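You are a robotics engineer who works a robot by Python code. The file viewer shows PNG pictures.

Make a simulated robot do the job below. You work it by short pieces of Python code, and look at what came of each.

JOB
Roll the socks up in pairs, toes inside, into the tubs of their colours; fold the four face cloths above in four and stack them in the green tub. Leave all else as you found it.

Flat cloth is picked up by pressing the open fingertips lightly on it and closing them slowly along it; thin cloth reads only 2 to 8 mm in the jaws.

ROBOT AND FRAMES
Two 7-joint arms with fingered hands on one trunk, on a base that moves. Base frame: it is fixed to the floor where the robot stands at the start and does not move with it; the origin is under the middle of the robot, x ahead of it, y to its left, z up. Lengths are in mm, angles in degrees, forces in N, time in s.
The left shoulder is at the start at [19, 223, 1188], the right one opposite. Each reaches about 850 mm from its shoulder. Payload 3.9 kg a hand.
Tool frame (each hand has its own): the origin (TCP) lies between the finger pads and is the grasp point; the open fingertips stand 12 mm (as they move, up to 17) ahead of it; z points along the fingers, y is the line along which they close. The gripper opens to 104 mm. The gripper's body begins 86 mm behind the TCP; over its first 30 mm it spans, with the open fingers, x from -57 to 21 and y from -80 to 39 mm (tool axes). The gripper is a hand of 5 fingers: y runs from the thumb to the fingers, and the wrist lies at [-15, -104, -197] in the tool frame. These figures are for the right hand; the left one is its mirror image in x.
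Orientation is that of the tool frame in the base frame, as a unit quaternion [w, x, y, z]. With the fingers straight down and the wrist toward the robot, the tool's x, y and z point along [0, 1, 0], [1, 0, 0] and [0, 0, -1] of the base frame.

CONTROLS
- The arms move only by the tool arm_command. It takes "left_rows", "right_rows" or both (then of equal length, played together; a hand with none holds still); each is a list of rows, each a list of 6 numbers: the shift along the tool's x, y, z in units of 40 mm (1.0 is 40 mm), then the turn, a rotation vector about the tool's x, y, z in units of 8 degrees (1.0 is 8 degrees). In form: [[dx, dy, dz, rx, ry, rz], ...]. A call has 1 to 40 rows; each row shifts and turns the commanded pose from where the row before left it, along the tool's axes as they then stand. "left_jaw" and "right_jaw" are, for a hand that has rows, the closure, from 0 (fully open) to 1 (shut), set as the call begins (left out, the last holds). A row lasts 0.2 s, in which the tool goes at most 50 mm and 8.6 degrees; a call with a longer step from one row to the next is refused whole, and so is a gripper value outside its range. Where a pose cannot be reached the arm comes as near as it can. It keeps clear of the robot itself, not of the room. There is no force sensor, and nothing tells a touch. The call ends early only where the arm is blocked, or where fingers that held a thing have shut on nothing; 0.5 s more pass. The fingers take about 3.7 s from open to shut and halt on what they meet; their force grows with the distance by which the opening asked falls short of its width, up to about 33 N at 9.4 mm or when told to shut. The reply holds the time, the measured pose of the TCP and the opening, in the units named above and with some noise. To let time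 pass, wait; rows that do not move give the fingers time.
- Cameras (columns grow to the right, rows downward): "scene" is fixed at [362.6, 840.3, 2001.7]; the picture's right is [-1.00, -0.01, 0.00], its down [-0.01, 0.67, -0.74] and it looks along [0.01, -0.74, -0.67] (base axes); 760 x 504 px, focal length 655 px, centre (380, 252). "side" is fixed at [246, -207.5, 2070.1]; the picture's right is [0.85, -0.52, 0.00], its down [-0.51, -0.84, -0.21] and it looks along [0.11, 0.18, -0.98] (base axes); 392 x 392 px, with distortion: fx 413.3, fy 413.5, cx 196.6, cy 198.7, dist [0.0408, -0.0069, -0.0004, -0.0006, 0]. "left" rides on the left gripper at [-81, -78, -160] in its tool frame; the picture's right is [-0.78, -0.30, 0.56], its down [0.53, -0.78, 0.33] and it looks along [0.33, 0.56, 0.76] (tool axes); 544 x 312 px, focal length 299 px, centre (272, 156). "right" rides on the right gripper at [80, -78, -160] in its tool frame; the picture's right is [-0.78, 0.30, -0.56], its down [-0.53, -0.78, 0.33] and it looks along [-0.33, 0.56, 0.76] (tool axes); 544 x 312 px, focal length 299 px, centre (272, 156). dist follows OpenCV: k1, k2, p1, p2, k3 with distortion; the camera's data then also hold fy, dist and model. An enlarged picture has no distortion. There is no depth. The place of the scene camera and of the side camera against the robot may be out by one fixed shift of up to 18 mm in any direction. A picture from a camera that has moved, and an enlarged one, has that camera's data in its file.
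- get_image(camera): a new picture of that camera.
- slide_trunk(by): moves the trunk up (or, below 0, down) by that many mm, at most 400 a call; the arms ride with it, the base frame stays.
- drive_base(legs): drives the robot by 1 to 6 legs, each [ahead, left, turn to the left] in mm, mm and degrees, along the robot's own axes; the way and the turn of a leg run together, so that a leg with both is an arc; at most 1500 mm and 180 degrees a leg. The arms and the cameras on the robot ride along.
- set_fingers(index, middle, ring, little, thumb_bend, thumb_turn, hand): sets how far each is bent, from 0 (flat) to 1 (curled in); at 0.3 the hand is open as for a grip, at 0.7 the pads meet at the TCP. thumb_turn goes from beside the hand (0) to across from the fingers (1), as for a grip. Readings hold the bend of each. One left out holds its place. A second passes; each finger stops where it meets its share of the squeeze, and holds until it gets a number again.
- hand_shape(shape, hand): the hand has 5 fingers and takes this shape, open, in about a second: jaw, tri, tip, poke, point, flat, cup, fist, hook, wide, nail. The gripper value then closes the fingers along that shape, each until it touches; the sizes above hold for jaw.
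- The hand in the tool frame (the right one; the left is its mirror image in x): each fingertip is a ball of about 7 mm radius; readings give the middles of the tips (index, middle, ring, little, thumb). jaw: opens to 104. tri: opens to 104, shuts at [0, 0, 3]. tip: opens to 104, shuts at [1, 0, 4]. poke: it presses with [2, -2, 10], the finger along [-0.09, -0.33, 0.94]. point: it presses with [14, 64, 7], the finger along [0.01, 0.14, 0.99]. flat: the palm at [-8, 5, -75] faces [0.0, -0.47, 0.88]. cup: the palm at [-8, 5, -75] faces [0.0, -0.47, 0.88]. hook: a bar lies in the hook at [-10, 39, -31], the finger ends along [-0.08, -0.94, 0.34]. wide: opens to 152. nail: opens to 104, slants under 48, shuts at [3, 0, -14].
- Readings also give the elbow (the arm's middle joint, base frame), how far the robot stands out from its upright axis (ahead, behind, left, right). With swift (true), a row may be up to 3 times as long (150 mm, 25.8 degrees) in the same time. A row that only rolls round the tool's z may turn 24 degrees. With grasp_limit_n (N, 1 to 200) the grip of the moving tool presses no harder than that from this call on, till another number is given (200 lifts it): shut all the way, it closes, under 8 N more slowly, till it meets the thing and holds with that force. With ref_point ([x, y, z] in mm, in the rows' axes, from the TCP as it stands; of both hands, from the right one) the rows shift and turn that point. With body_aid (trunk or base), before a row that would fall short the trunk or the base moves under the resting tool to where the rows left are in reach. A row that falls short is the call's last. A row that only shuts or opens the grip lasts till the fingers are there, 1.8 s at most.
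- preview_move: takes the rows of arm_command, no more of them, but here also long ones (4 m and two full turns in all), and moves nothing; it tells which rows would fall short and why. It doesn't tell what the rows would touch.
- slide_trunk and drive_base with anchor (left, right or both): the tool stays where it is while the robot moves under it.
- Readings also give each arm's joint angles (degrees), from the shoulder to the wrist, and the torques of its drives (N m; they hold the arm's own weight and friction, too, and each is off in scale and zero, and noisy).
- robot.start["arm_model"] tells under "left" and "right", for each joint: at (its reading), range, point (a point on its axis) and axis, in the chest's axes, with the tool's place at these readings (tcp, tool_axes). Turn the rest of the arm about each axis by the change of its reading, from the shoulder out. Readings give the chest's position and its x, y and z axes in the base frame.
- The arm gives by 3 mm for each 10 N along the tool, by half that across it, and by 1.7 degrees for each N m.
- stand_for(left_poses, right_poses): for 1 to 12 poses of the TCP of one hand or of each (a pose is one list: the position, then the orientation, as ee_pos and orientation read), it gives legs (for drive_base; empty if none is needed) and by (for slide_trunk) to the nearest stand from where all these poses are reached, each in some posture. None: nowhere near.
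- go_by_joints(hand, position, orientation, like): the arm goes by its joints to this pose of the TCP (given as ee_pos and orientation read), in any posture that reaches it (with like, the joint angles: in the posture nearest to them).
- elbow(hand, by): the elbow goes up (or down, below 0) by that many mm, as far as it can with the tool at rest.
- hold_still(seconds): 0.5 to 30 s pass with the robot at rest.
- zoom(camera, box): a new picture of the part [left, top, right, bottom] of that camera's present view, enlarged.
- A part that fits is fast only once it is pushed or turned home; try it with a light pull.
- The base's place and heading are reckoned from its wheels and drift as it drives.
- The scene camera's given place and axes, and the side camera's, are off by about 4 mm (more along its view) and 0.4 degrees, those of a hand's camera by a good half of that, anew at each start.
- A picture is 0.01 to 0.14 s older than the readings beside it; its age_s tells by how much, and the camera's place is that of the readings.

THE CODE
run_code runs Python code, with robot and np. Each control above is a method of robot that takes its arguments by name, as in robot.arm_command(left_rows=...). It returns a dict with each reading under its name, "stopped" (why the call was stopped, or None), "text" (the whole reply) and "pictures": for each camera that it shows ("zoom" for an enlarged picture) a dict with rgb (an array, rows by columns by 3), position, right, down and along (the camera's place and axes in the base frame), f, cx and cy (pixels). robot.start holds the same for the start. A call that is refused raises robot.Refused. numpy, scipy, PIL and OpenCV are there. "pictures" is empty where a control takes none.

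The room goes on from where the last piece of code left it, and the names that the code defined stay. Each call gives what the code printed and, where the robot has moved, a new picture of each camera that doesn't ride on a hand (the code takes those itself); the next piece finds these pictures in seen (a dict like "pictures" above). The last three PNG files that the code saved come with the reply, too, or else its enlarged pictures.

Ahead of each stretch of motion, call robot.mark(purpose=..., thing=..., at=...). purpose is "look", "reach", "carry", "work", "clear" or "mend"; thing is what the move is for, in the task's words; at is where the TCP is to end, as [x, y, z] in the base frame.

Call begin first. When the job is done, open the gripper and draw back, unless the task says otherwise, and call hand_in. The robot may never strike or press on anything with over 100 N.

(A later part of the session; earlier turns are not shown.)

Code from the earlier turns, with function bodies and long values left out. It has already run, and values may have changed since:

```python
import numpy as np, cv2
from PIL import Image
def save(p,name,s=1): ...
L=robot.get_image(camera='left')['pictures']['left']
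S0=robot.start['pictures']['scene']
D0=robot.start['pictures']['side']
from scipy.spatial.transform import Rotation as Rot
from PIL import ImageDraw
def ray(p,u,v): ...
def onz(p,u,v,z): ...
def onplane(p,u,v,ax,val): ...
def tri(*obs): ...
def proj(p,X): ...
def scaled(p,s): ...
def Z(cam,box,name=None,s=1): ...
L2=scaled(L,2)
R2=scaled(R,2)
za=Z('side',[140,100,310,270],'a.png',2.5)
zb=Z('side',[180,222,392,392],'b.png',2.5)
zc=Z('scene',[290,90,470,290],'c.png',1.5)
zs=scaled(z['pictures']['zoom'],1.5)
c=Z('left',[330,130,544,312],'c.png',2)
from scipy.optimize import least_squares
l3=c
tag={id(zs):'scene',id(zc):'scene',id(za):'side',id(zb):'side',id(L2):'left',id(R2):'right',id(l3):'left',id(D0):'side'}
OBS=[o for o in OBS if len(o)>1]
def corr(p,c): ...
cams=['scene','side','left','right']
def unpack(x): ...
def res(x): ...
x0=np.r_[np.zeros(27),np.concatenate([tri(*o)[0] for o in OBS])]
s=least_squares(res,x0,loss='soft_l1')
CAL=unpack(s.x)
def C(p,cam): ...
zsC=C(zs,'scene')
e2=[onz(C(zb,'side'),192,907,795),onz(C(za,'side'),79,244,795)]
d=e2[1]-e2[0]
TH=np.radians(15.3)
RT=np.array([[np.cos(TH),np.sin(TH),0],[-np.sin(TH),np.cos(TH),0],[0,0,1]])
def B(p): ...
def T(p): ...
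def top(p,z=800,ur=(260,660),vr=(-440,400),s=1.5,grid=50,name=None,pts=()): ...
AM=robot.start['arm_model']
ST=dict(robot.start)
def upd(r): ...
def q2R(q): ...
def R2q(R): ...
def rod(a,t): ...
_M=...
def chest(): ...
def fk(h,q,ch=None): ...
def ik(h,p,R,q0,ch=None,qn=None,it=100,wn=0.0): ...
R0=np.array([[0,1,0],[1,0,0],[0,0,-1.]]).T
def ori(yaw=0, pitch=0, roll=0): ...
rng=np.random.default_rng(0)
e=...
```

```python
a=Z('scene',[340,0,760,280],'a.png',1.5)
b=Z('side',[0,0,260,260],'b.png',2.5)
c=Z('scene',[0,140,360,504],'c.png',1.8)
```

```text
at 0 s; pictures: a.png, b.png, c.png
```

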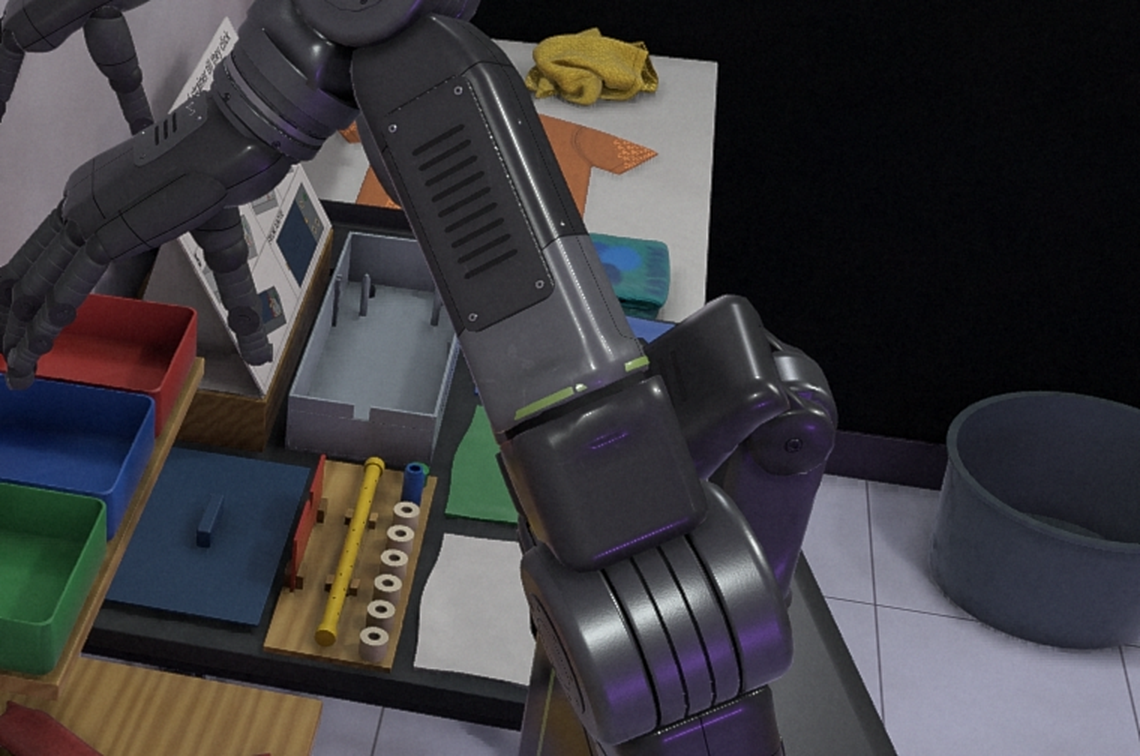

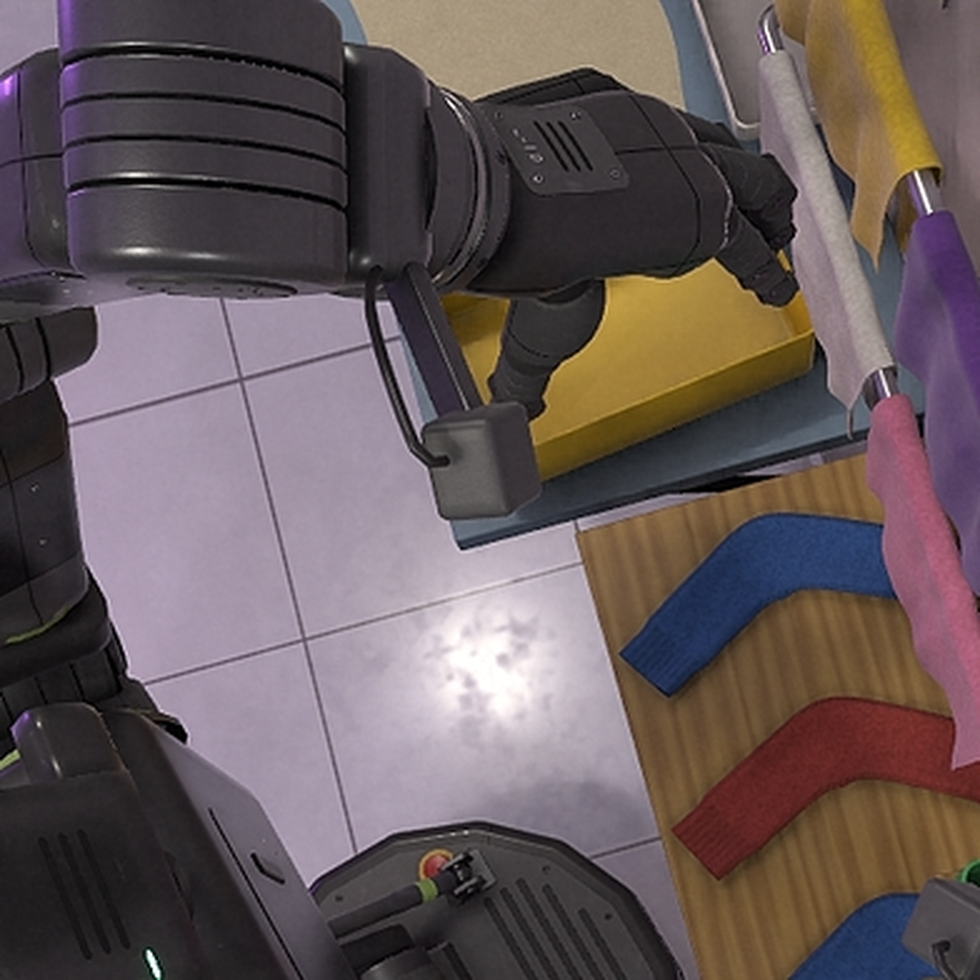

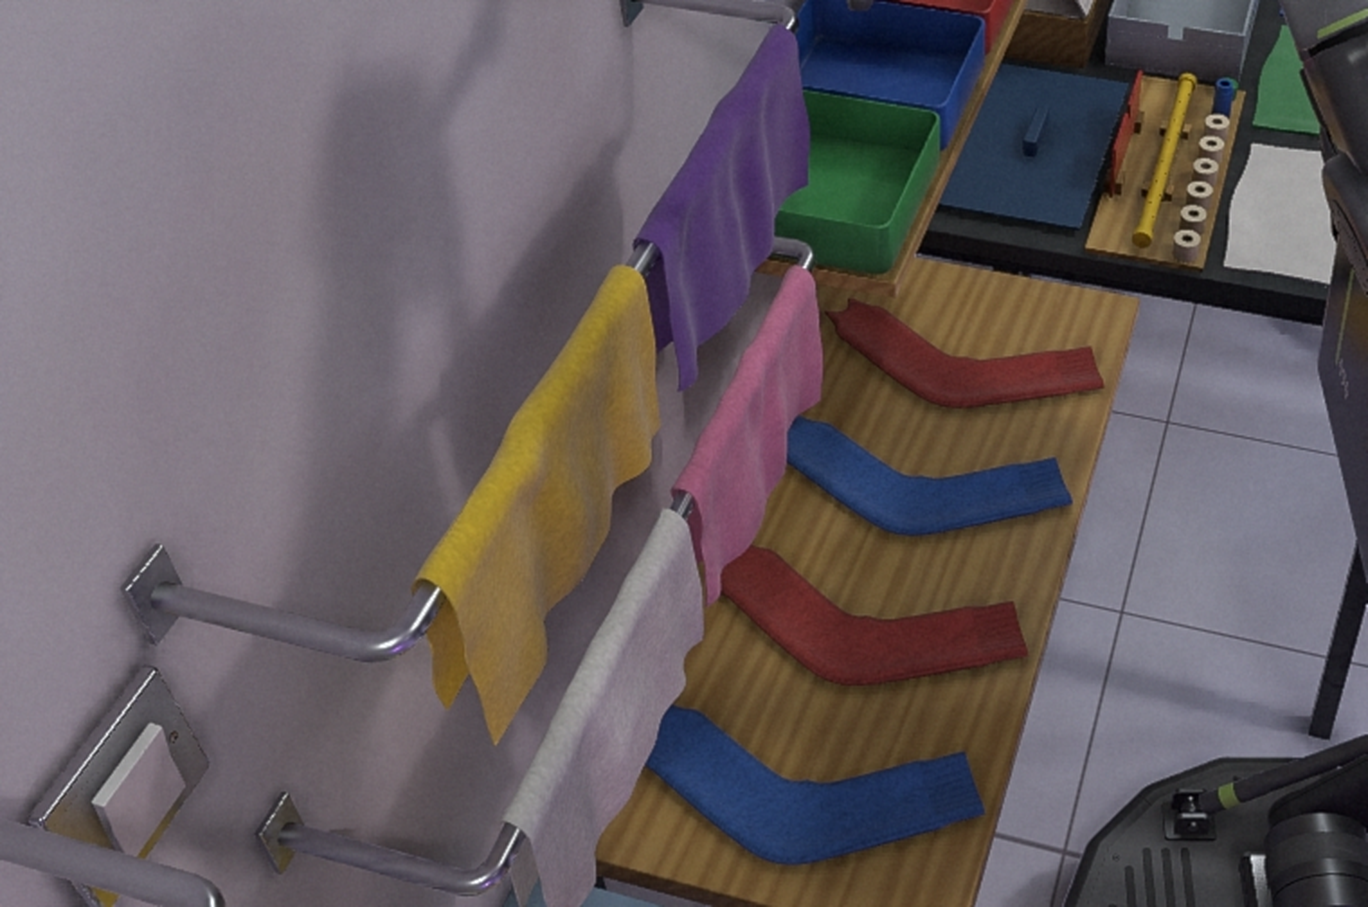

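```python
def onu(p,u,v,uu):
    o,d=ray(p,u,v);o=T(o);d=T(d);return (o+d*(uu-o[0])/d[0]).round(0)
def onv(p,u,v,vv):
    o,d=ray(p,u,v);o=T(o);d=T(d);return (o+d*(vv-o[1])/d[1]).round(0)
cC=C(c,'scene');bC=C(b,'side');aC=C(a,'scene');LC=C(L2,'left');RC=C(R2,'right')
def t3(*o): X,e=tri(*o);return T(X).round(0),e
print('purple front R corner',t3((cC,807,185),(RC,110,250),(LC,899,236),(C(za,'side'),738,503)))
print('purple back R corner',t3((RC,168,212),(C(za,'side'),836,486)))
print('purple front L corner',t3((cC,682,390),(LC,626,326)))
print('pink front R',t3((cC,820,402),(RC,101,347),(LC,914,336),(C(za,'side'),650,601)))
print('pink front L',t3((cC,710,603),(LC,692,386)))
print('yellow front R',t3((cC,661,430),(LC,568,339),(bC,878,268)))
print('white front R',t3((cC,703,640),(LC,673,392),(bC,852,438)))
print('yellow FL',onu(cC,497,745,495),'BL',onu(cC,445,707,518),'top L',onu(cC,425,580,508),'topR',onu(cC,625,266,508))
print('white topL',t3((cC,513,824),(bC,775,53)),'topR',t3((cC,675,510),(bC,878,370),(LC,634,358)))
print('purple topL',t3((cC,645,240),(bC,930,213)),'yel topR',t3((cC,625,266),(bC,922,170)))
print('plates left',onu(cC,152,592,637),onu(cC,280,832,637),'switch',onu(cC,130,790,630))
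print('other rail',onu(cC,205,885,508))
print('left table corner',T(onz(bC,460,540,790)),'right table edge',T(onz(aC,520,705,790)),T(onz(aC,90,635,790)))
print('base front',T(onz(bC,660,950,250)),T(onz(bC,470,822,250)))
```

```text
purple front R corner (array([ 494.,   23., 1242.]), [0.8, 1.5, 2.2, 0.6])
purple back R corner (array([ 522.,   15., 1269.]), [0.5, 0.5])
purple front L corner (array([ 504.,  239., 1234.]), [1.4, 1.4])
pink front R (array([ 495.,   32., 1018.]), [1.3, 1.5, 2.4, 0.4])
pink front L (array([ 501.,  257., 1030.]), [0.5, 0.5])
yellow front R (array([ 498.,  288., 1250.]), [2.0, 1.4, 0.7])
white front R (array([ 499.,  283., 1022.]), [2.8, 4.0, 1.4])
yellow FL [ 495.  515. 1241.] BL [ 518.  517. 1270.] top L [ 508.  510. 1373.] topR [ 508.  276. 1374.]
white topL (array([ 506.,  510., 1147.]), [1.2, 1.2]) topR (array([ 505.,  272., 1150.]), [1.5, 2.2, 0.7])
purple topL (array([ 505.,  249., 1371.]), [2.1, 2.1]) yel topR (array([ 508.,  273., 1371.]), [1.6, 1.6])
plates left [ 637.  547. 1365.] [ 637.  548. 1141.] switch [ 630.  612. 1294.]
other rail [ 508.  680. 1388.]
left table corner [190.38325021 376.46804376 790.        ] right table edge [  98.14093817 -456.41210783  790.        ] [ 546.23807304 -446.2662356   790.        ]
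base front [248.171482    40.17101291 250.        ] [ 73.0962853  246.65122957 250.        ]
at 0 s; pictures: none, as the robot has not moved
```

```python
ZT=790.
HS=np.array([[10,20,-70,18],[-15,20,-70,18],[-42,18,-72,18],[3,-20,-105,24],[-36,-20,-105,24],[-15,-45,-130,36],[-15,-70,-154,38],[-15,-104,-197,48],[86,-88,-172,28],[45,-80,-165,13],[5,-50,-75,18],[0,-55,-35,11],[6,48,-35,11],[-28,48,-38,11],[-43,48,-45,10]],float)
HN=['kn','kn','kn','palm','palm','heel','flange','wrist','cam','brk','thb','thm','fm','fm','lit']
BOX={'wall':([637,-2000,0],[900,2000,3000]),'table':([289,-407,760],[637,355,790]),'shelf':([447,-540,1074],[637,-43,1096]),'tubs':([452,-530,1094],[630,-48,1157]),
'lowcloth':([490,10,1015],[525,515,1152]),'lowrail':([500,-24,1132],[637,-4,1150]),'upcloth':([490,10,1234],[525,517,1375]),'uprail':([500,-24,1354],[637,-4,1372]),
'ltable':([190,376,700],[637,1200,860]),'rtable':([-100,-1100,700],[637,-446,850])}
def hand_sph(h,p,R):
    c=HS[:,:3]*([-1,1,1] if h=='left' else 1);return p+c@R.T,HS[:,3],list(HN)
def arm_sph(h,q,ch=None):
    p,R,P,A=fk(h,q,ch);c,r,n=hand_sph(h,p,R)
    f=[P[3]+(P[5]-P[3])*t for t in np.linspace(0,.85,6)];ua=[P[1]+(P[3]-P[1])*t for t in (.4,.7)]
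    return np.vstack([c,f,ua]),np.r_[r,[58,55,52,50,46,44],55,55],n+['elb']+['fore']*5+['up']*2
def clear(sph,skip=()):
    c,r,n=sph;c=T(c);out=[]
    for k,(lo,hi) in BOX.items():
        if k in skip: continue
        d=np.linalg.norm(np.maximum(0,np.maximum(lo-c,c-hi)),axis=1)-r;i=d.argmin();out.append((round(float(d[i])),k,n[i]))
    return sorted(out)
def between(a,b):
    d=np.linalg.norm(a[0][:,None]-b[0][None],axis=2)-a[1][:,None]-b[1][None];i,j=np.unravel_index(d.argmin(),d.shape);return round(float(d[i,j])),a[2][i],b[2][j]
QN={'left':np.array([30,20,-30,90,10,-50,0.]),'right':np.array([30,20,-30,90,-10,-50,0.])}
def test(h,p,R,ch=None,qn=None):
    qn=QN[h] if qn is None else np.array(qn,float)
    q,e=ik(h,B(p),R,qn,ch,qn=qn,wn=np.array([.02,.2,.02,0,0,0,0]))
    s=arm_sph(h,q,ch);print(h,np.round(p),'q',q.round(),'err',round(e,1),'elb',T(fk(h,q,ch)[2][3]).round(),clear(s)[:3]);return q,s
for nm,(dv) in (('red2',0),('red1',340)):
    q1,s1=test('right',[575,-278+dv,800],ori(63,0,-25))
    q2,s2=test('left',[330,-275+dv,800],ori(-65,0,25))
    print(between(s1,s2))
print(T(ori(63,0,-25).T).round(2),T(ori(-65,0,25).T).round(2))
```

```text
right [ 575 -278  800] q [ 10.  24.  19.  95.  45. -74. -71.] err 0.0 elb [ 175. -328.  898.] [(12, 'wall', 'lit'), (28, 'table', 'fm'), (41, 'shelf', 'wrist')]
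left [ 330 -275  800] q [ 32. -22. -87.  71.  -0. -68.   7.] err 98.3 elb [143. 124. 934.] [(-11, 'table', 'thm'), (179, 'rtable', 'fm'), (201, 'shelf', 'wrist')]
(36, 'elb', 'cam')
right [575  62 800] q [ 36.  17. -42.  87.  18. -62. -14.] err 0.0 elb [ 285. -238.  936.] [(-8, 'lowcloth', 'wrist'), (12, 'wall', 'lit'), (28, 'table', 'fm')]
left [330  65 800] q [ 16.  19. -53. 121.  17. -70. -27.] err 0.0 elb [ 19. 331. 885.] [(28, 'table', 'fm'), (108, 'ltable', 'fore'), (178, 'lowcloth', 'kn')]
(21, 'cam', 'kn')
[[-0.81  0.41 -0.42]
 [ 0.45  0.89  0.  ]
 [ 0.38 -0.19 -0.91]] [[ 0.82  0.38  0.42]
 [ 0.42 -0.91  0.  ]
 [ 0.38  0.18 -0.91]]
at 0 s; pictures: none, as the robot has not moved
```

```python
def ik(h,p,R,q0,ch=None,qn=None,it=120,wn=0.0):
    q=np.array(q0,float);rg=_M[h]['rg'];lo=rg[:,0]+2;hi=rg[:,1]-2
    for k in range(it):
        x,Rx,P,A=fk(h,q,ch);e=np.r_[p-x,200*Rot.from_matrix(R@Rx.T).as_rotvec()]
        J0=np.vstack([np.cross(A,x-P).T,200*A.T]);free=np.ones(7)
        for _ in range(3):
            J=J0*free;Ji=J.T@np.linalg.inv(J@J.T+30*np.eye(6));dq=np.degrees(Ji@e)
            if qn is not None and k<it-15: dq+=(np.eye(7)-Ji@J)@((np.array(qn)-q)*wn*free)
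            bad=((q<=lo+1e-6)&(dq<0))|((q>=hi-1e-6)&(dq>0))
            if not bad.any():break
            free[bad]=0
        mx=np.abs(dq).max()
        if mx>12:dq*=12/mx
        q=np.clip(q+dq,lo,hi)
        if mx<0.02:break
    x,Rx,P,A=fk(h,q,ch)
    return q,np.linalg.norm(np.r_[p-x,200*Rot.from_matrix(R@Rx.T).as_rotvec()])
for nm,(dv) in (('red2',0),('red1',340)):
    q1,s1=test('right',[575,-278+dv,800],ori(63,0,-30))
    for o in (ori(-65,0,25),ori(-65,0,0),ori(-40,0,10),ori(0,0,0),ori(25,0,0)):
        q2,s2=test('left',[330,-275+dv,800],o)
        print('   ',between(s1,s2))
```

```text
right [ 575 -278  800] q [  7.  24.  18.  97.  43. -69. -73.] err 0.0 elb [ 160. -330.  894.] [(17, 'wall', 'lit'), (26, 'table', 'fm'), (48, 'shelf', 'wrist')]
left [ 330 -275  800] q [ 33. -21. -86.  74.  -0. -74.   8.] err 113.4 elb [144. 130. 933.] [(-11, 'table', 'fm'), (196, 'shelf', 'wrist'), (199, 'rtable', 'fm')]
    (40, 'elb', 'cam')
left [ 330 -275  800] q [ 58. -21. -98.  68.  48. -53.  22.] err 68.7 elb [ 233.  154. 1020.] [(0, 'table', 'fm'), (117, 'shelf', 'wrist'), (134, 'tubs', 'wrist')]
    (41, 'cam', 'kn')
left [ 330 -275  800] q [ 48. -21. -97.  74.  18. -82.  50.] err 139.6 elb [201. 145. 979.] [(-11, 'table', 'fm'), (178, 'shelf', 'wrist'), (190, 'rtable', 'cam')]
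    (13, 'fore', 'cam')
left [ 330 -275  800] q [  39.  -21.  -92.   75.    1. -103.   80.] err 178.7 elb [167. 136. 949.] [(-11, 'table', 'fm'), (176, 'rtable', 'cam'), (199, 'ltable', 'elb')]
    (4, 'fore', 'cam')
left [ 330 -275  800] q [  39.  -21.  -94.   76.    4. -113.  103.] err 191.5 elb [167. 136. 949.] [(-11, 'table', 'fm'), (190, 'rtable', 'cam'), (199, 'ltable', 'elb')]
    (19, 'fore', 'cam')
right [575  62 800] q [ 35.  17. -44.  88.  12. -61. -13.] err 0.0 elb [ 280. -237.  931.] [(5, 'lowcloth', 'wrist'), (17, 'wall', 'lit'), (26, 'table', 'fm')]
left [330  65 800] q [ 16.  19. -53. 121.  17. -70. -27.] err 0.0 elb [ 19. 331. 885.] [(28, 'table', 'fm'), (108, 'ltable', 'fore'), (178, 'lowcloth', 'kn')]
    (7, 'cam', 'kn')
left [330  65 800] q [ 26.  18. -48. 110.  47. -77. -24.] err 0.0 elb [ 71. 343. 905.] [(34, 'table', 'thm'), (64, 'ltable', 'fore'), (143, 'lowcloth', 'wrist')]
    (-7, 'cam', 'kn')
left [330  65 800] q [ 20.  17. -55. 119.  13. -78.   4.] err 0.0 elb [ 46. 327. 890.] [(32, 'table', 'fm'), (93, 'ltable', 'fore'), (169, 'lowcloth', 'kn')]
    (-1, 'cam', 'kn')
left [330  65 800] q [ 23.  14. -63. 119.  -3. -91.  50.] err 0.0 elb [ 64. 313. 891.] [(34, 'table', 'fm'), (86, 'ltable', 'elb'), (184, 'lowcloth', 'kn')]
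    (9, 'cam', 'kn')
left [330  65 800] q [  27.    8.  -69.  114.  -10. -107.   75.] err 0.0 elb [ 95. 287. 897.] [(34, 'table', 'fm'), (78, 'ltable', 'elb'), (162, 'shelf', 'cam')]
    (8, 'cam', 'kn')
at 0 s; pictures: none, as the robot has not moved
```

```python
CH0=chest()
def chv(turn=0,du=0,dv=0,dz=0):
    Rz=rod([0,0,1],np.radians(turn));return Rz@CH0[0]+B([du,dv,dz]),Rz@CH0[1]
def swivel(h,p,R,ch=None,n=14):
    # all postures (J6<0 branch) by scanning the elbow
    sols=[]
    for j1,j2,j3 in[(0,0,-10),(20,20,-30),(20,45,0),(40,30,-50),(50,50,-60),(70,0,-100),(70,30,-90),(90,-10,-120),(40,70,-50),(60,-15,-90),(100,10,-130),(0,40,30)]:
        q,e=ik(h,B(p),R,[j1,j2,j3,90,0,-60,0],ch,it=60)
        if e<1.5 and q[5]<0: sols.append(q)
    sols.sort(key=lambda q:fk(h,q,ch)[2][3][2]);return sols
def show(h,p,R,ch=None,k=3):
    ss=swivel(h,p,R,ch)
    if not ss: print(h,p,'NONE');return
    for q in ss[:k]: print(h,p,q.round(),'elb',T(fk(h,q,ch)[2][3]).round(),clear(arm_sph(h,q,ch),('table',))[:2])
    return arm_sph(h,ss[0],ch)
for ch in (None,chv(-15),chv(-15,0,-60,-80),chv(-25,0,-40,-80)):
    print('---')
    show('left',[330,-275,800],ori(-65,0,25),ch,1)
    show('left',[330,-275,800],ori(-30,0,0),ch,1)
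    show('left',[565,-272,800],ori(-27,0,0),ch,1)
    show('left',[565,-272,800],ori(-45,10,0),ch,1)
    show('right',[335,227,800],ori(25,0,0),ch,1)
    show('right',[335,227,800],ori(45,0,0),ch,1)
```

```text
---
left [330, -275, 800] NONE
left [330, -275, 800] NONE
left [565, -272, 800] NONE
left [565, -272, 800] NONE
right [335, 227, 800] [ 15. -16. -48.  94. -24. -85.  36.] elb [129. -88. 888.] [(112, 'ltable', 'fm'), (168, 'lowcloth', 'palm')]
right [335, 227, 800] [ 16. -12. -45.  97.  -9. -80.  16.] elb [ 142. -107.  884.] [(100, 'ltable', 'fm'), (157, 'lowcloth', 'palm')]
---
left [330, -275, 800] [ 36. -21. -80.  76.  -3. -73.  14.] elb [188.  88. 942.] [(108, 'rtable', 'fm'), (189, 'shelf', 'palm')]
left [330, -275, 800] [ 41. -21. -79.  75.   5. -79.  55.] elb [209.  88. 958.] [(131, 'rtable', 'fm'), (166, 'shelf', 'wrist')]
left [565, -272, 800] NONE
left [565, -272, 800] NONE
right [335, 227, 800] [ 19. -21. -60.  85. -17. -82.  36.] elb [118. -89. 905.] [(112, 'ltable', 'fm'), (168, 'lowcloth', 'palm')]
right [335, 227, 800] [ 17. -20. -53.  87.  -6. -76.  11.] elb [113. -96. 900.] [(100, 'ltable', 'fm'), (157, 'lowcloth', 'palm')]
---
left [330, -275, 800] [ 21. -21. -62.  98. -13. -87. -11.] elb [124.  30. 828.] [(108, 'rtable', 'fm'), (189, 'shelf', 'palm')]
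left [330, -275, 800] [ 26. -21. -60.  96.  -9. -94.  31.] elb [151.  30. 839.] [(131, 'rtable', 'fm'), (166, 'shelf', 'wrist')]
left [565, -272, 800] [ 68. -21. -66.  41.  31. -61.  33.] elb [295.  30. 995.] [(0, 'wall', 'lit'), (29, 'shelf', 'wrist')]
left [565, -272, 800] [ 51. -21. -37.  53.  18. -57.  -2.] elb [257.  36. 924.] [(4, 'wall', 'lit'), (50, 'shelf', 'wrist')]
right [335, 227, 800] NONE
right [335, 227, 800] [ 49. -21. -73.  81.  19. -81.  40.] elb [ 244. -146.  911.] [(100, 'ltable', 'fm'), (157, 'lowcloth', 'palm')]
---
left [330, -275, 800] [ 18. -21. -55.  99. -19. -88. -11.] elb [130.  29. 824.] [(108, 'rtable', 'fm'), (189, 'shelf', 'palm')]
left [330, -275, 800] [ 23. -21. -52.  98. -16. -96.  30.] elb [152.  26. 833.] [(131, 'rtable', 'fm'), (166, 'shelf', 'wrist')]
left [565, -272, 800] [ 54. -21. -32.  52.   0. -71.  22.] elb [280.   9. 936.] [(0, 'wall', 'lit'), (29, 'shelf', 'wrist')]
left [565, -272, 800] [ 44. -21. -21.  63.   5. -62.  -7.] elb [250.  18. 896.] [(4, 'wall', 'lit'), (50, 'shelf', 'wrist')]
right [335, 227, 800] NONE
right [335, 227, 800] NONE
at 0 s; pictures: none, as the robot has not moved
```

```python
for dv in (0,-341):
    print('-- A',dv)
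    s1=show('right',[575,225+dv,800],ori(63,0,-30),None,2)
    s2=show('left',[333,224+dv,800],ori(-65,0,30),None,2)
    if s1 and s2: print(between(s1,s2))
    print('-- B',dv)
    s1=show('left',[535,245+dv,800],ori(-27,4,0),None,2)
    s2=show('right',[333,224+dv,800],ori(110,0,-25),None,2)
    if s1 and s2: print(between(s1,s2))
def jpath(h,q0,q1,other=None,n=13):
    for t in np.linspace(0,1,n):
        q=np.array(q0)*(1-t)+np.array(q1)*t;p,R,P,A=fk(h,q);s=arm_sph(h,q)
        print(round(t,2),T(p).round(),'elb',T(P[3]).round(),clear(s)[:2],between(s,other) if other else '')
qL,_=test('left',[300,300,960],ori(-30,15,0));qR,_=test('right',[300,-60,960],ori(40,15,0))
jpath('left',ST['left_joint angles'],qL,arm_sph('right',ST['right_joint angles']))
jpath('right',ST['right_joint angles'],qR,arm_sph('left',qL))
```

```text
-- A 0
right [575, 225, 800] [ 41. -15. -32.  57.  -9. -55. -18.] elb [256. -60. 958.] [(5, 'lowcloth', 'wrist'), (17, 'wall', 'lit')]
right [575, 225, 800] [ 43. -13. -38.  57.  -5. -55. -14.] elb [268. -70. 961.] [(5, 'lowcloth', 'wrist'), (17, 'wall', 'lit')]
left [333, 224, 800] [  4.  35. -28. 124.  38. -59. -50.] elb [-60. 403. 916.] [(84, 'ltable', 'fore'), (181, 'lowcloth', 'kn')]
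left [333, 224, 800] [  7.  39. -32. 124.  38. -56. -46.] elb [-54. 422. 929.] [(84, 'ltable', 'fore'), (181, 'lowcloth', 'kn')]
(11, 'cam', 'kn')
-- B 0
left [535, 245, 800] [ 35.   5. -15.  75.  33. -70. -30.] elb [141. 296. 926.] [(11, 'lowcloth', 'wrist'), (33, 'wall', 'lit')]
left [535, 245, 800] [ 36.   9. -20.  75.  37. -67. -26.] elb [139. 316. 931.] [(11, 'lowcloth', 'wrist'), (33, 'wall', 'lit')]
right [333, 224, 800] [ 22.   0. -49. 100.  25. -70. -49.] elb [ 197. -164.  886.] [(90, 'ltable', 'lit'), (141, 'lowcloth', 'wrist')]
right [333, 224, 800] [ 24.   2. -51. 100.  26. -69. -47.] elb [ 205. -168.  889.] [(90, 'ltable', 'lit'), (141, 'lowcloth', 'wrist')]
(37, 'fore', 'kn')
-- A -341
right [575, -116, 800] [ 16.  27. -15. 101.  27. -60. -38.] elb [ 202. -328.  908.] [(17, 'wall', 'lit'), (48, 'shelf', 'wrist')]
right [575, -116, 800] [ 18.  33. -21. 101.  28. -58. -32.] elb [ 214. -351.  925.] [(17, 'wall', 'lit'), (48, 'shelf', 'wrist')]
left [333, -117, 800] [  4. -13. -60. 101. -14. -69. -32.] elb [  5. 137. 874.] [(194, 'shelf', 'palm'), (212, 'tubs', 'palm')]
left [333, -117, 800] [ 14.  -8. -68. 101. -10. -71. -20.] elb [ 50. 176. 876.] [(187, 'ltable', 'elb'), (194, 'shelf', 'palm')]
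(11, 'cam', 'kn')
-- B -341
left [535, -96, 800] [ 42. -21. -49.  57.  10. -57.  12.] elb [191. 147. 968.] [(23, 'lowcloth', 'wrist'), (33, 'wall', 'lit')]
left [535, -96, 800] [ 42. -21. -49.  57.  10. -57.  12.] elb [191. 147. 968.] [(23, 'lowcloth', 'wrist'), (33, 'wall', 'lit')]
right [333, -117, 800] [-13.  58. -17. 130.  68. -49. -71.] elb [ 125. -483. 1011.] [(102, 'rtable', 'fore'), (121, 'shelf', 'wrist')]
right [333, -117, 800] [ -8.  64. -25. 130.  68. -42. -67.] elb [ 147. -493. 1038.] [(121, 'shelf', 'wrist'), (122, 'rtable', 'fore')]
(44, 'cam', 'palm')
left [300 300 960] q [ 10.  22.  14. 134.  60. -97. -21.] err 0.0 elb [-16. 357. 891.] [(117, 'ltable', 'thm'), (128, 'lowcloth', 'lit'), (183, 'table', 'thm')]
right [300 -60 960] q [ 12.  33.  -9. 142.  51. -92.  16.] err 82.6 elb [ 191. -362.  920.] [(52, 'rtable', 'elb'), (54, 'shelf', 'palm'), (69, 'tubs', 'palm')]
0.0 [ 338.  147. 1520.] elb [  72.  261. 1494.] [(197, 'upcloth', 'fm'), (240, 'wall', 'fm')] (125, 'cam', 'cam')
0.08 [ 390.   46. 1465.] elb [ 129.  285. 1462.] [(109, 'upcloth', 'fm'), (136, 'uprail', 'fm')] (87, 'cam', 'cam')
0.17 [ 390.  -42. 1452.] elb [ 177.  306. 1418.] [(65, 'upcloth', 'lit'), (74, 'uprail', 'lit')] (91, 'cam', 'cam')
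0.25 [ 376.  -83. 1486.] elb [ 216.  326. 1363.] [(90, 'upcloth', 'kn'), (90, 'uprail', 'lit')] (81, 'fm', 'kn')
0.33 [ 383.  -64. 1540.] elb [ 242.  342. 1302.] [(88, 'upcloth', 'wrist'), (115, 'uprail', 'kn')] (75, 'fm', 'kn')
0.42 [ 422.    6. 1573.] elb [ 254.  356. 1235.] [(53, 'upcloth', 'wrist'), (119, 'wall', 'cam')] (110, 'fm', 'kn')
0.5 [ 483.  100. 1557.] elb [ 253.  365. 1166.] [(-18, 'upcloth', 'cam'), (106, 'wall', 'cam')] (172, 'lit', 'kn')
0.58 [ 539.  191. 1485.] elb [ 236.  372. 1099.] [(-22, 'upcloth', 'cam'), (92, 'wall', 'fm')] (258, 'lit', 'kn')
0.67 [ 567.  259. 1373.] elb [ 207.  374. 1037.] [(-18, 'upcloth', 'kn'), (48, 'lowcloth', 'cam')] (347, 'lit', 'fm')
0.75 [ 554.  299. 1247.] elb [164. 373. 983.] [(-18, 'upcloth', 'kn'), (59, 'lowcloth', 'thm')] (436, 'fm', 'fm')
0.83 [ 501.  313. 1128.] elb [111. 370. 939.] [(7, 'lowcloth', 'fm'), (18, 'upcloth', 'lit')] (484, 'up', 'up')
0.92 [ 413.  311. 1030.] elb [ 50. 364. 908.] [(40, 'lowcloth', 'lit'), (85, 'ltable', 'fore')] (491, 'up', 'up')
1.0 [300. 300. 960.] elb [-16. 357. 891.] [(117, 'ltable', 'thm'), (128, 'lowcloth', 'lit')] (498, 'up', 'up')
0.0 [ 475. -166. 1468.] elb [ 247. -349. 1432.] [(94, 'wall', 'lit'), (169, 'uprail', 'fm')] (498, 'up', 'up')
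0.08 [ 493. -246. 1435.] elb [ 235. -396. 1408.] [(81, 'wall', 'lit'), (219, 'uprail', 'fm')] (510, 'up', 'up')
0.17 [ 501. -317. 1388.] elb [ 221. -438. 1375.] [(75, 'wall', 'fm'), (254, 'tubs', 'fm')] (520, 'up', 'up')
0.25 [ 503. -375. 1329.] elb [ 208. -472. 1336.] [(73, 'wall', 'fm'), (192, 'tubs', 'fm')] (527, 'up', 'up')
0.33 [ 499. -415. 1260.] elb [ 196. -498. 1291.] [(75, 'wall', 'fm'), (120, 'tubs', 'fm')] (530, 'up', 'up')
0.42 [ 491. -434. 1186.] elb [ 186. -515. 1241.] [(43, 'tubs', 'fm'), (81, 'wall', 'fm')] (531, 'up', 'up')
0.5 [ 481. -430. 1112.] elb [ 179. -522. 1188.] [(-11, 'tubs', 'fm'), (27, 'shelf', 'fm')] (529, 'up', 'up')
0.58 [ 469. -402. 1044.] elb [ 175. -519. 1134.] [(-24, 'tubs', 'palm'), (-10, 'shelf', 'lit')] (523, 'up', 'up')
0.67 [ 456. -354.  986.] elb [ 173. -505. 1082.] [(-36, 'tubs', 'heel'), (-24, 'shelf', 'palm')] (515, 'up', 'up')
0.75 [ 440. -289.  944.] elb [ 175. -482. 1032.] [(-25, 'shelf', 'heel'), (-16, 'tubs', 'heel')] (481, 'cam', 'fm')
0.83 [ 419. -212.  923.] elb [ 179. -450.  988.] [(1, 'shelf', 'heel'), (17, 'tubs', 'heel')] (426, 'cam', 'fm')
0.92 [ 392. -130.  923.] elb [ 184. -409.  950.] [(31, 'shelf', 'heel'), (44, 'tubs', 'heel')] (369, 'fm', 'fm')
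1.0 [356. -51. 945.] elb [ 191. -362.  920.] [(52, 'rtable', 'elb'), (54, 'shelf', 'palm')] (279, 'fm', 'fm')
at 0 s; pictures: none, as the robot has not moved
```

```python
chW=chv(-15.3,-30,50)
for dv in (0,-341):
    print('-- A',dv)
    s1=show('right',[575,225+dv,800],ori(63,0,-30),chW,1)
    s2=show('left',[333,224+dv,800],ori(-65,0,30),chW,1)
    print('-- B',dv)
    s1=show('left',[535,245+dv,800],ori(-27,4,0),chW,1)
    s2=show('right',[333,224+dv,800],ori(110,0,-25),chW,1)
    if s1 and s2: print(between(s1,s2))
qL,sL=test('left',[400,310,900],ori(-30,10,0),chW);qR,sR=test('right',[370,30,900],ori(70,0,-20),chW);print(between(sL,sR))
chB=chv(-15.3,-260,50)
def jpath(h,q0,q1,other=None,n=11,ch=None):
    for t in np.linspace(0,1,n):
        q=np.array(q0)*(1-t)+np.array(q1)*t;p,R,P,A=fk(h,q,ch);s=arm_sph(h,q,ch)
        print(round(t,2),T(p).round(),'elb',T(P[3]).round(),clear(s)[:2],between(s,other) if other else '')
jpath('right',ST['right_joint angles'],qR,arm_sph('left',ST['left_joint angles'],chB),ch=chB)
jpath('left',ST['left_joint angles'],qL,arm_sph('right',qR,chB),ch=chB)
```

```text
-- A 0
right [575, 225, 800] [ 56. -21. -54.  35.  14. -42. -17.] elb [ 238.  -40. 1021.] [(5, 'lowcloth', 'wrist'), (17, 'wall', 'lit')]
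left [333, 224, 800] [ -6.  34. -20. 129.  25. -60. -38.] elb [-31. 452. 914.] [(73, 'ltable', 'fore'), (181, 'lowcloth', 'kn')]
-- B 0
left [535, 245, 800] [ 27.  12.  -7.  85.  29. -71. -21.] elb [146. 336. 907.] [(11, 'lowcloth', 'wrist'), (18, 'ltable', 'elb')]
right [333, 224, 800] [ 28.  -2. -54.  93.  37. -69. -60.] elb [ 146. -143.  902.] [(90, 'ltable', 'lit'), (141, 'lowcloth', 'wrist')]
(43, 'fore', 'kn')
-- A -341
right [575, -116, 800] [ 33.  19. -26.  80.  36. -57. -54.] elb [ 169. -269.  931.] [(17, 'wall', 'lit'), (48, 'shelf', 'wrist')]
left [333, -117, 800] [  9. -15. -53.  96. -20. -69. -22.] elb [ 40. 171. 880.] [(194, 'shelf', 'palm'), (196, 'ltable', 'elb')]
-- B -341
left [535, -96, 800] [ 40. -21. -29.  56.  -3. -58.  10.] elb [191. 146. 963.] [(23, 'lowcloth', 'wrist'), (33, 'wall', 'lit')]
right [333, -117, 800] [ 12.  46. -27. 113.  78. -67. -88.] elb [  49. -402.  961.] [(61, 'rtable', 'elb'), (121, 'shelf', 'wrist')]
(44, 'cam', 'palm')
left [400 310 900] q [  9.  22.  11. 122.  46. -87. -19.] err 0.0 elb [ 49. 400. 891.] [(58, 'lowcloth', 'kn'), (60, 'ltable', 'fore'), (124, 'table', 'thm')]
right [370  30 900] q [ 31.  19. -42. 123.  31. -87. -18.] err 0.0 elb [ 156. -266.  922.] [(87, 'lowcloth', 'kn'), (96, 'shelf', 'palm'), (113, 'tubs', 'palm')]
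(191, 'fm', 'fm')
0.0 [ 154. -235. 1468.] elb [-114. -352. 1432.] [(374, 'uprail', 'fm'), (385, 'upcloth', 'fm')] (125, 'cam', 'cam')
0.1 [ 146. -366. 1427.] elb [-151. -408. 1399.] [(388, 'tubs', 'fm'), (416, 'rtable', 'up')] (239, 'cam', 'cam')
0.2 [ 124. -475. 1354.] elb [-184. -453. 1350.] [(349, 'tubs', 'fm'), (387, 'shelf', 'fm')] (353, 'cam', 'cam')
0.3 [  99. -548. 1255.] elb [-209. -484. 1288.] [(315, 'tubs', 'fm'), (338, 'shelf', 'fm')] (460, 'cam', 'cam')
0.4 [  83. -575. 1141.] elb [-222. -499. 1218.] [(300, 'rtable', 'fm'), (307, 'shelf', 'fm')] (482, 'up', 'up')
0.5 [  82. -555. 1028.] elb [-222. -498. 1145.] [(180, 'rtable', 'fm'), (298, 'shelf', 'fm')] (488, 'up', 'up')
0.6 [  97. -491.  930.] elb [-208. -479. 1075.] [(80, 'rtable', 'fm'), (203, 'table', 'fm')] (488, 'up', 'up')
0.7 [ 123. -389.  862.] elb [-182. -444. 1013.] [(46, 'rtable', 'lit'), (125, 'table', 'fm')] (481, 'up', 'up')
0.8 [ 148. -258.  834.] elb [-148. -395.  965.] [(77, 'rtable', 'elb'), (92, 'table', 'lit')] (469, 'up', 'up')
0.9 [ 158. -113.  847.] elb [-111. -335.  934.] [(82, 'rtable', 'elb'), (111, 'table', 'fm')] (438, 'cam', 'up')
1.0 [140.  30. 900.] elb [ -74. -266.  922.] [(135, 'rtable', 'elb'), (185, 'table', 'fm')] (349, 'cam', 'up')
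0.0 [ 105.  103. 1520.] elb [-122.  283. 1494.] [(371, 'upcloth', 'fm'), (394, 'uprail', 'fm')] (349, 'up', 'cam')
0.1 [ 136.  -19. 1460.] elb [ -49.  292. 1454.] [(296, 'upcloth', 'lit'), (308, 'uprail', 'lit')] (330, 'up', 'cam')
0.2 [ 118. -104. 1457.] elb [  10.  303. 1397.] [(310, 'upcloth', 'kn'), (313, 'uprail', 'lit')] (307, 'lit', 'wrist')
0.3 [ 117. -121. 1504.] elb [  54.  313. 1326.] [(287, 'upcloth', 'wrist'), (311, 'uprail', 'wrist')] (293, 'up', 'cam')
0.4 [ 171.  -72. 1548.] elb [  77.  325. 1248.] [(216, 'upcloth', 'cam'), (248, 'uprail', 'cam')] (277, 'fore', 'wrist')
0.5 [ 268.   17. 1535.] elb [  80.  337. 1166.] [(146, 'upcloth', 'cam'), (209, 'uprail', 'cam')] (253, 'fore', 'wrist')
0.6 [ 362.  113. 1443.] elb [  61.  349. 1086.] [(139, 'upcloth', 'fm'), (162, 'uprail', 'fm')] (234, 'fore', 'heel')
0.7 [ 408.  194. 1294.] elb [  22.  362. 1014.] [(95, 'upcloth', 'fm'), (158, 'lowcloth', 'thm')] (204, 'cam', 'kn')
0.8 [ 385.  251. 1132.] elb [-34. 375. 955.] [(108, 'lowcloth', 'fm'), (111, 'upcloth', 'fm')] (169, 'cam', 'kn')
0.9 [299. 287. 993.] elb [-104.  387.  913.] [(138, 'ltable', 'thm'), (155, 'lowcloth', 'lit')] (177, 'cam', 'kn')
1.0 [170. 310. 900.] elb [-181.  400.  891.] [(92, 'ltable', 'thm'), (160, 'table', 'fm')] (191, 'fm', 'fm')
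at 0 s; pictures: none, as the robot has not moved
```

```python
S0C=C(S0,'scene');D0C=C(D0,'side')
for px in[(760,500),(760,300),(720,235),(660,180)]: print(px,T(onz(S0C,*px,0)).round())
for px in[(0,392),(0,100),(30,392),(100,392)]: print(px,T(onz(D0C,*px,0)).round())
l3C=C(l3,'left')
print('tray top corner',t3((l3C,275,283),(bC,815,333)),'tray bottom',t3((l3C,312,298),(bC,810,372)))
save(Z('side',[0,262,130,392]),'a.png',2)
save(Z('scene',[520,250,760,504]),'b.png',1.3)
```

```text
(760, 500) [-751. -405.    0.]
(760, 300) [ -877. -1357.     0.]
(720, 235) [ -757. -1759.     0.]
(660, 180) [ -503. -2142.    -0.]
(0, 392) [-704. -327.    0.]
(0, 100) [-444. 1107.    0.]
(30, 392) [-573. -366.    0.]
(100, 392) [-265. -458.    0.]
tray top corner (array([519., 426., 900.]), [0.9, 0.9]) tray bottom (array([517., 424., 833.]), [0.8, 0.8])
at 0 s; pictures: a.png, b.png
```

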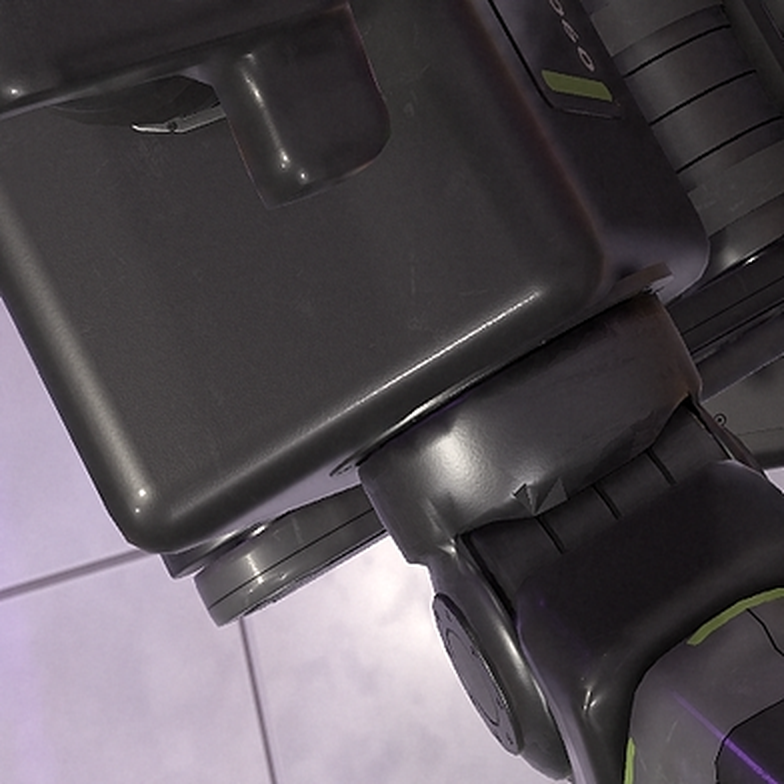

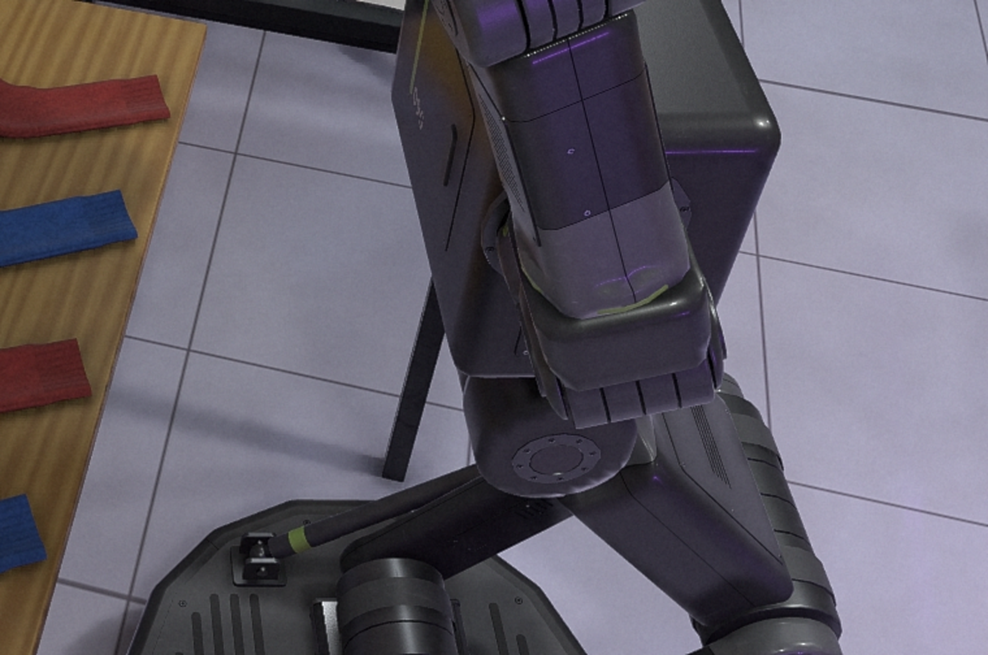

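```python
BOX['ltable']=([190,376,790],[637,1200,835]);BOX['tray']=([205,420,830],[525,640,902])
def base_to(du,dv,head):
    x,y,hd=ST['robot x, y, heading'];tgt=B([du,dv,0])[:2];th=np.radians(head-hd)
    d=rod([0,0,1],-np.radians(hd))[:2,:2]@(tgt-[x,y])
    V=np.eye(2) if abs(th)<1e-3 else np.array([[np.sin(th),-(1-np.cos(th))],[1-np.cos(th),np.sin(th)]])/th
    s=np.linalg.solve(V,d);return [float(s[0]),float(s[1]),float(head-hd)]
def status():
    for h in('left','right'):
        q=ST[h+'_joint angles'];print(h,'tcp',T(ST[h+'_ee_pos']).round(1),'gap',ST[h+'_finger_gap'],'q',np.round(q).astype(int),'elb',T(ST[h+'_elbow']).round(),clear(arm_sph(h,q))[:3])
    b=ST['robot x, y, heading'];print('t',ST['t'],'base',T([b[0],b[1],0])[:2].round(1),b[2],'chest z',ST['chest position'][2],'stopped',ST.get('stopped'))
leg=base_to(-260,20,-15.3);print(leg)
robot.mark(purpose='reach',thing='blue sock',at=B([154,-235,1468]).tolist())
r=upd(robot.drive_base(legs=[leg]));print(r['text']);status()
```

```text
[-255.58399249547278, 54.622314388285005, -15.3]
t: 2.6
left_ee_pos: [121.5, 43.0, 1519.3]
left_orientation: [0.001, 0.794, 0.608, 0.002]
left_finger_gap: 103.7
left_shape: jaw
left_bend: [0.3, 0.3, 0.3, 0.3, 0.3, 0.97]
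left_fingertips: [[-7.0, 57.5, 2.9], [11.2, 58.4, 4.2], [28.4, 59.7, 0.1], [43.4, 57.5, -18.6], [0.7, -59.7, 1.2]]
left_joint angles: [160.9, 5.2, -100.3, 42.7, -62.8, 108.6, -140.9]
left_joint torques: [7.97, 2.0, 1.53, -3.95, -0.4, -0.62, 0.02]
left_elbow: [-49.0, 277.0, 1494.0]
right_ee_pos: [81.3, -295.7, 1467.7]
right_orientation: [-0.001, 0.794, 0.608, 0.001]
right_finger_gap: 103.7
right_shape: jaw
right_bend: [0.3, 0.3, 0.3, 0.3, 0.3, 0.97]
right_fingertips: [[5.0, 58.6, 2.9], [-10.9, 58.3, 4.2], [-28.6, 59.1, 0.4], [-42.9, 56.5, -19.0], [0.2, -59.5, 2.3]]
right_joint angles: [-25.2, 143.6, 80.8, 60.5, 105.2, -105.9, 24.5]
right_joint torques: [8.84, 5.05, 3.23, -2.92, -0.26, 0.83, -0.2]
right_elbow: [-208.0, -338.0, 1432.0]
trunk travel left (down, up): [-303.0, 88.0]
robot x, y, heading: [-243.2, 88.4, -15.2]
stands out: [490.0, 370.0, 310.0, 470.0]
chest position: [-264.8, 92.7, 1188.7]
chest axes: [[0.9648, -0.2613, -0.0293], [0.2614, 0.9652, 0.0009], [0.0281, -0.0086, 0.9996]]
left tcp [ 105.8   73.5 1519.3] gap 103.7 q [ 161    5 -100   43  -63  109 -141] elb [-120.  254. 1494.] [(371, 'upcloth', 'fm'), (388, 'uprail', 'fm'), (472, 'wall', 'fm')]
right tcp [ 156.4 -263.8 1467.7] gap 103.7 q [ -25  144   81   60  105 -106   24] elb [-111. -381. 1432.] [(387, 'uprail', 'fm'), (400, 'upcloth', 'fm'), (415, 'tubs', 'fm')]
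t 2.6 base [-257.9   21.1] -15.2 chest z 1188.7 stopped None
at 3 s; pictures: scene, side
```

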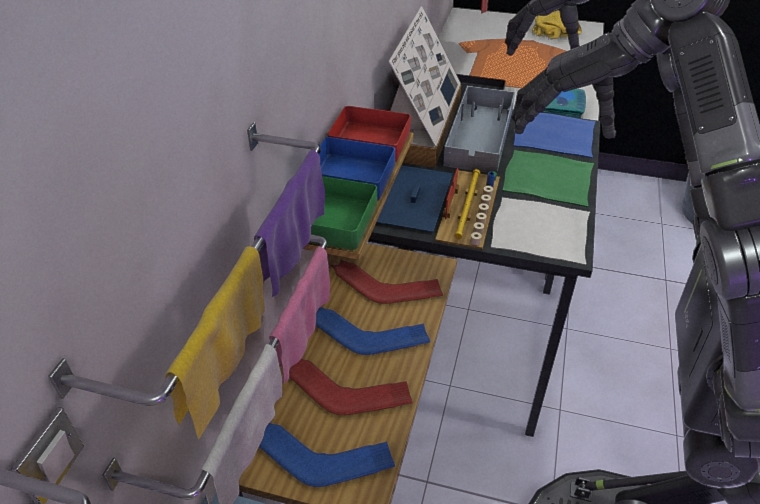

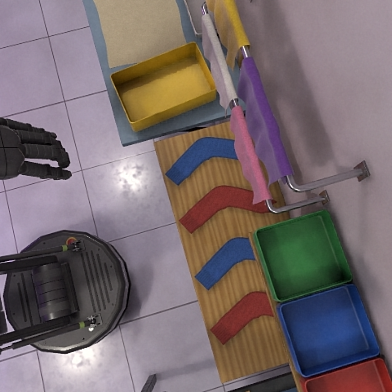

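```python
REFS=robot.get_image(camera='scene')['pictures']['scene'];REFD=robot.get_image(camera='side')['pictures']['side']
ta=Z('side',[230,200,392,392],'a.png',2.5);tb=Z('scene',[300,90,470,270],'b.png',1.5)
Lb=robot.get_image(camera='left')['pictures']['left'];Rb=robot.get_image(camera='right')['pictures']['right']
save(np.vstack([scaled(Lb,2)['rgb'],scaled(Rb,2)['rgb']]),'c.png')
```

```text
at 3 s; pictures: a.png, b.png, c.png
```

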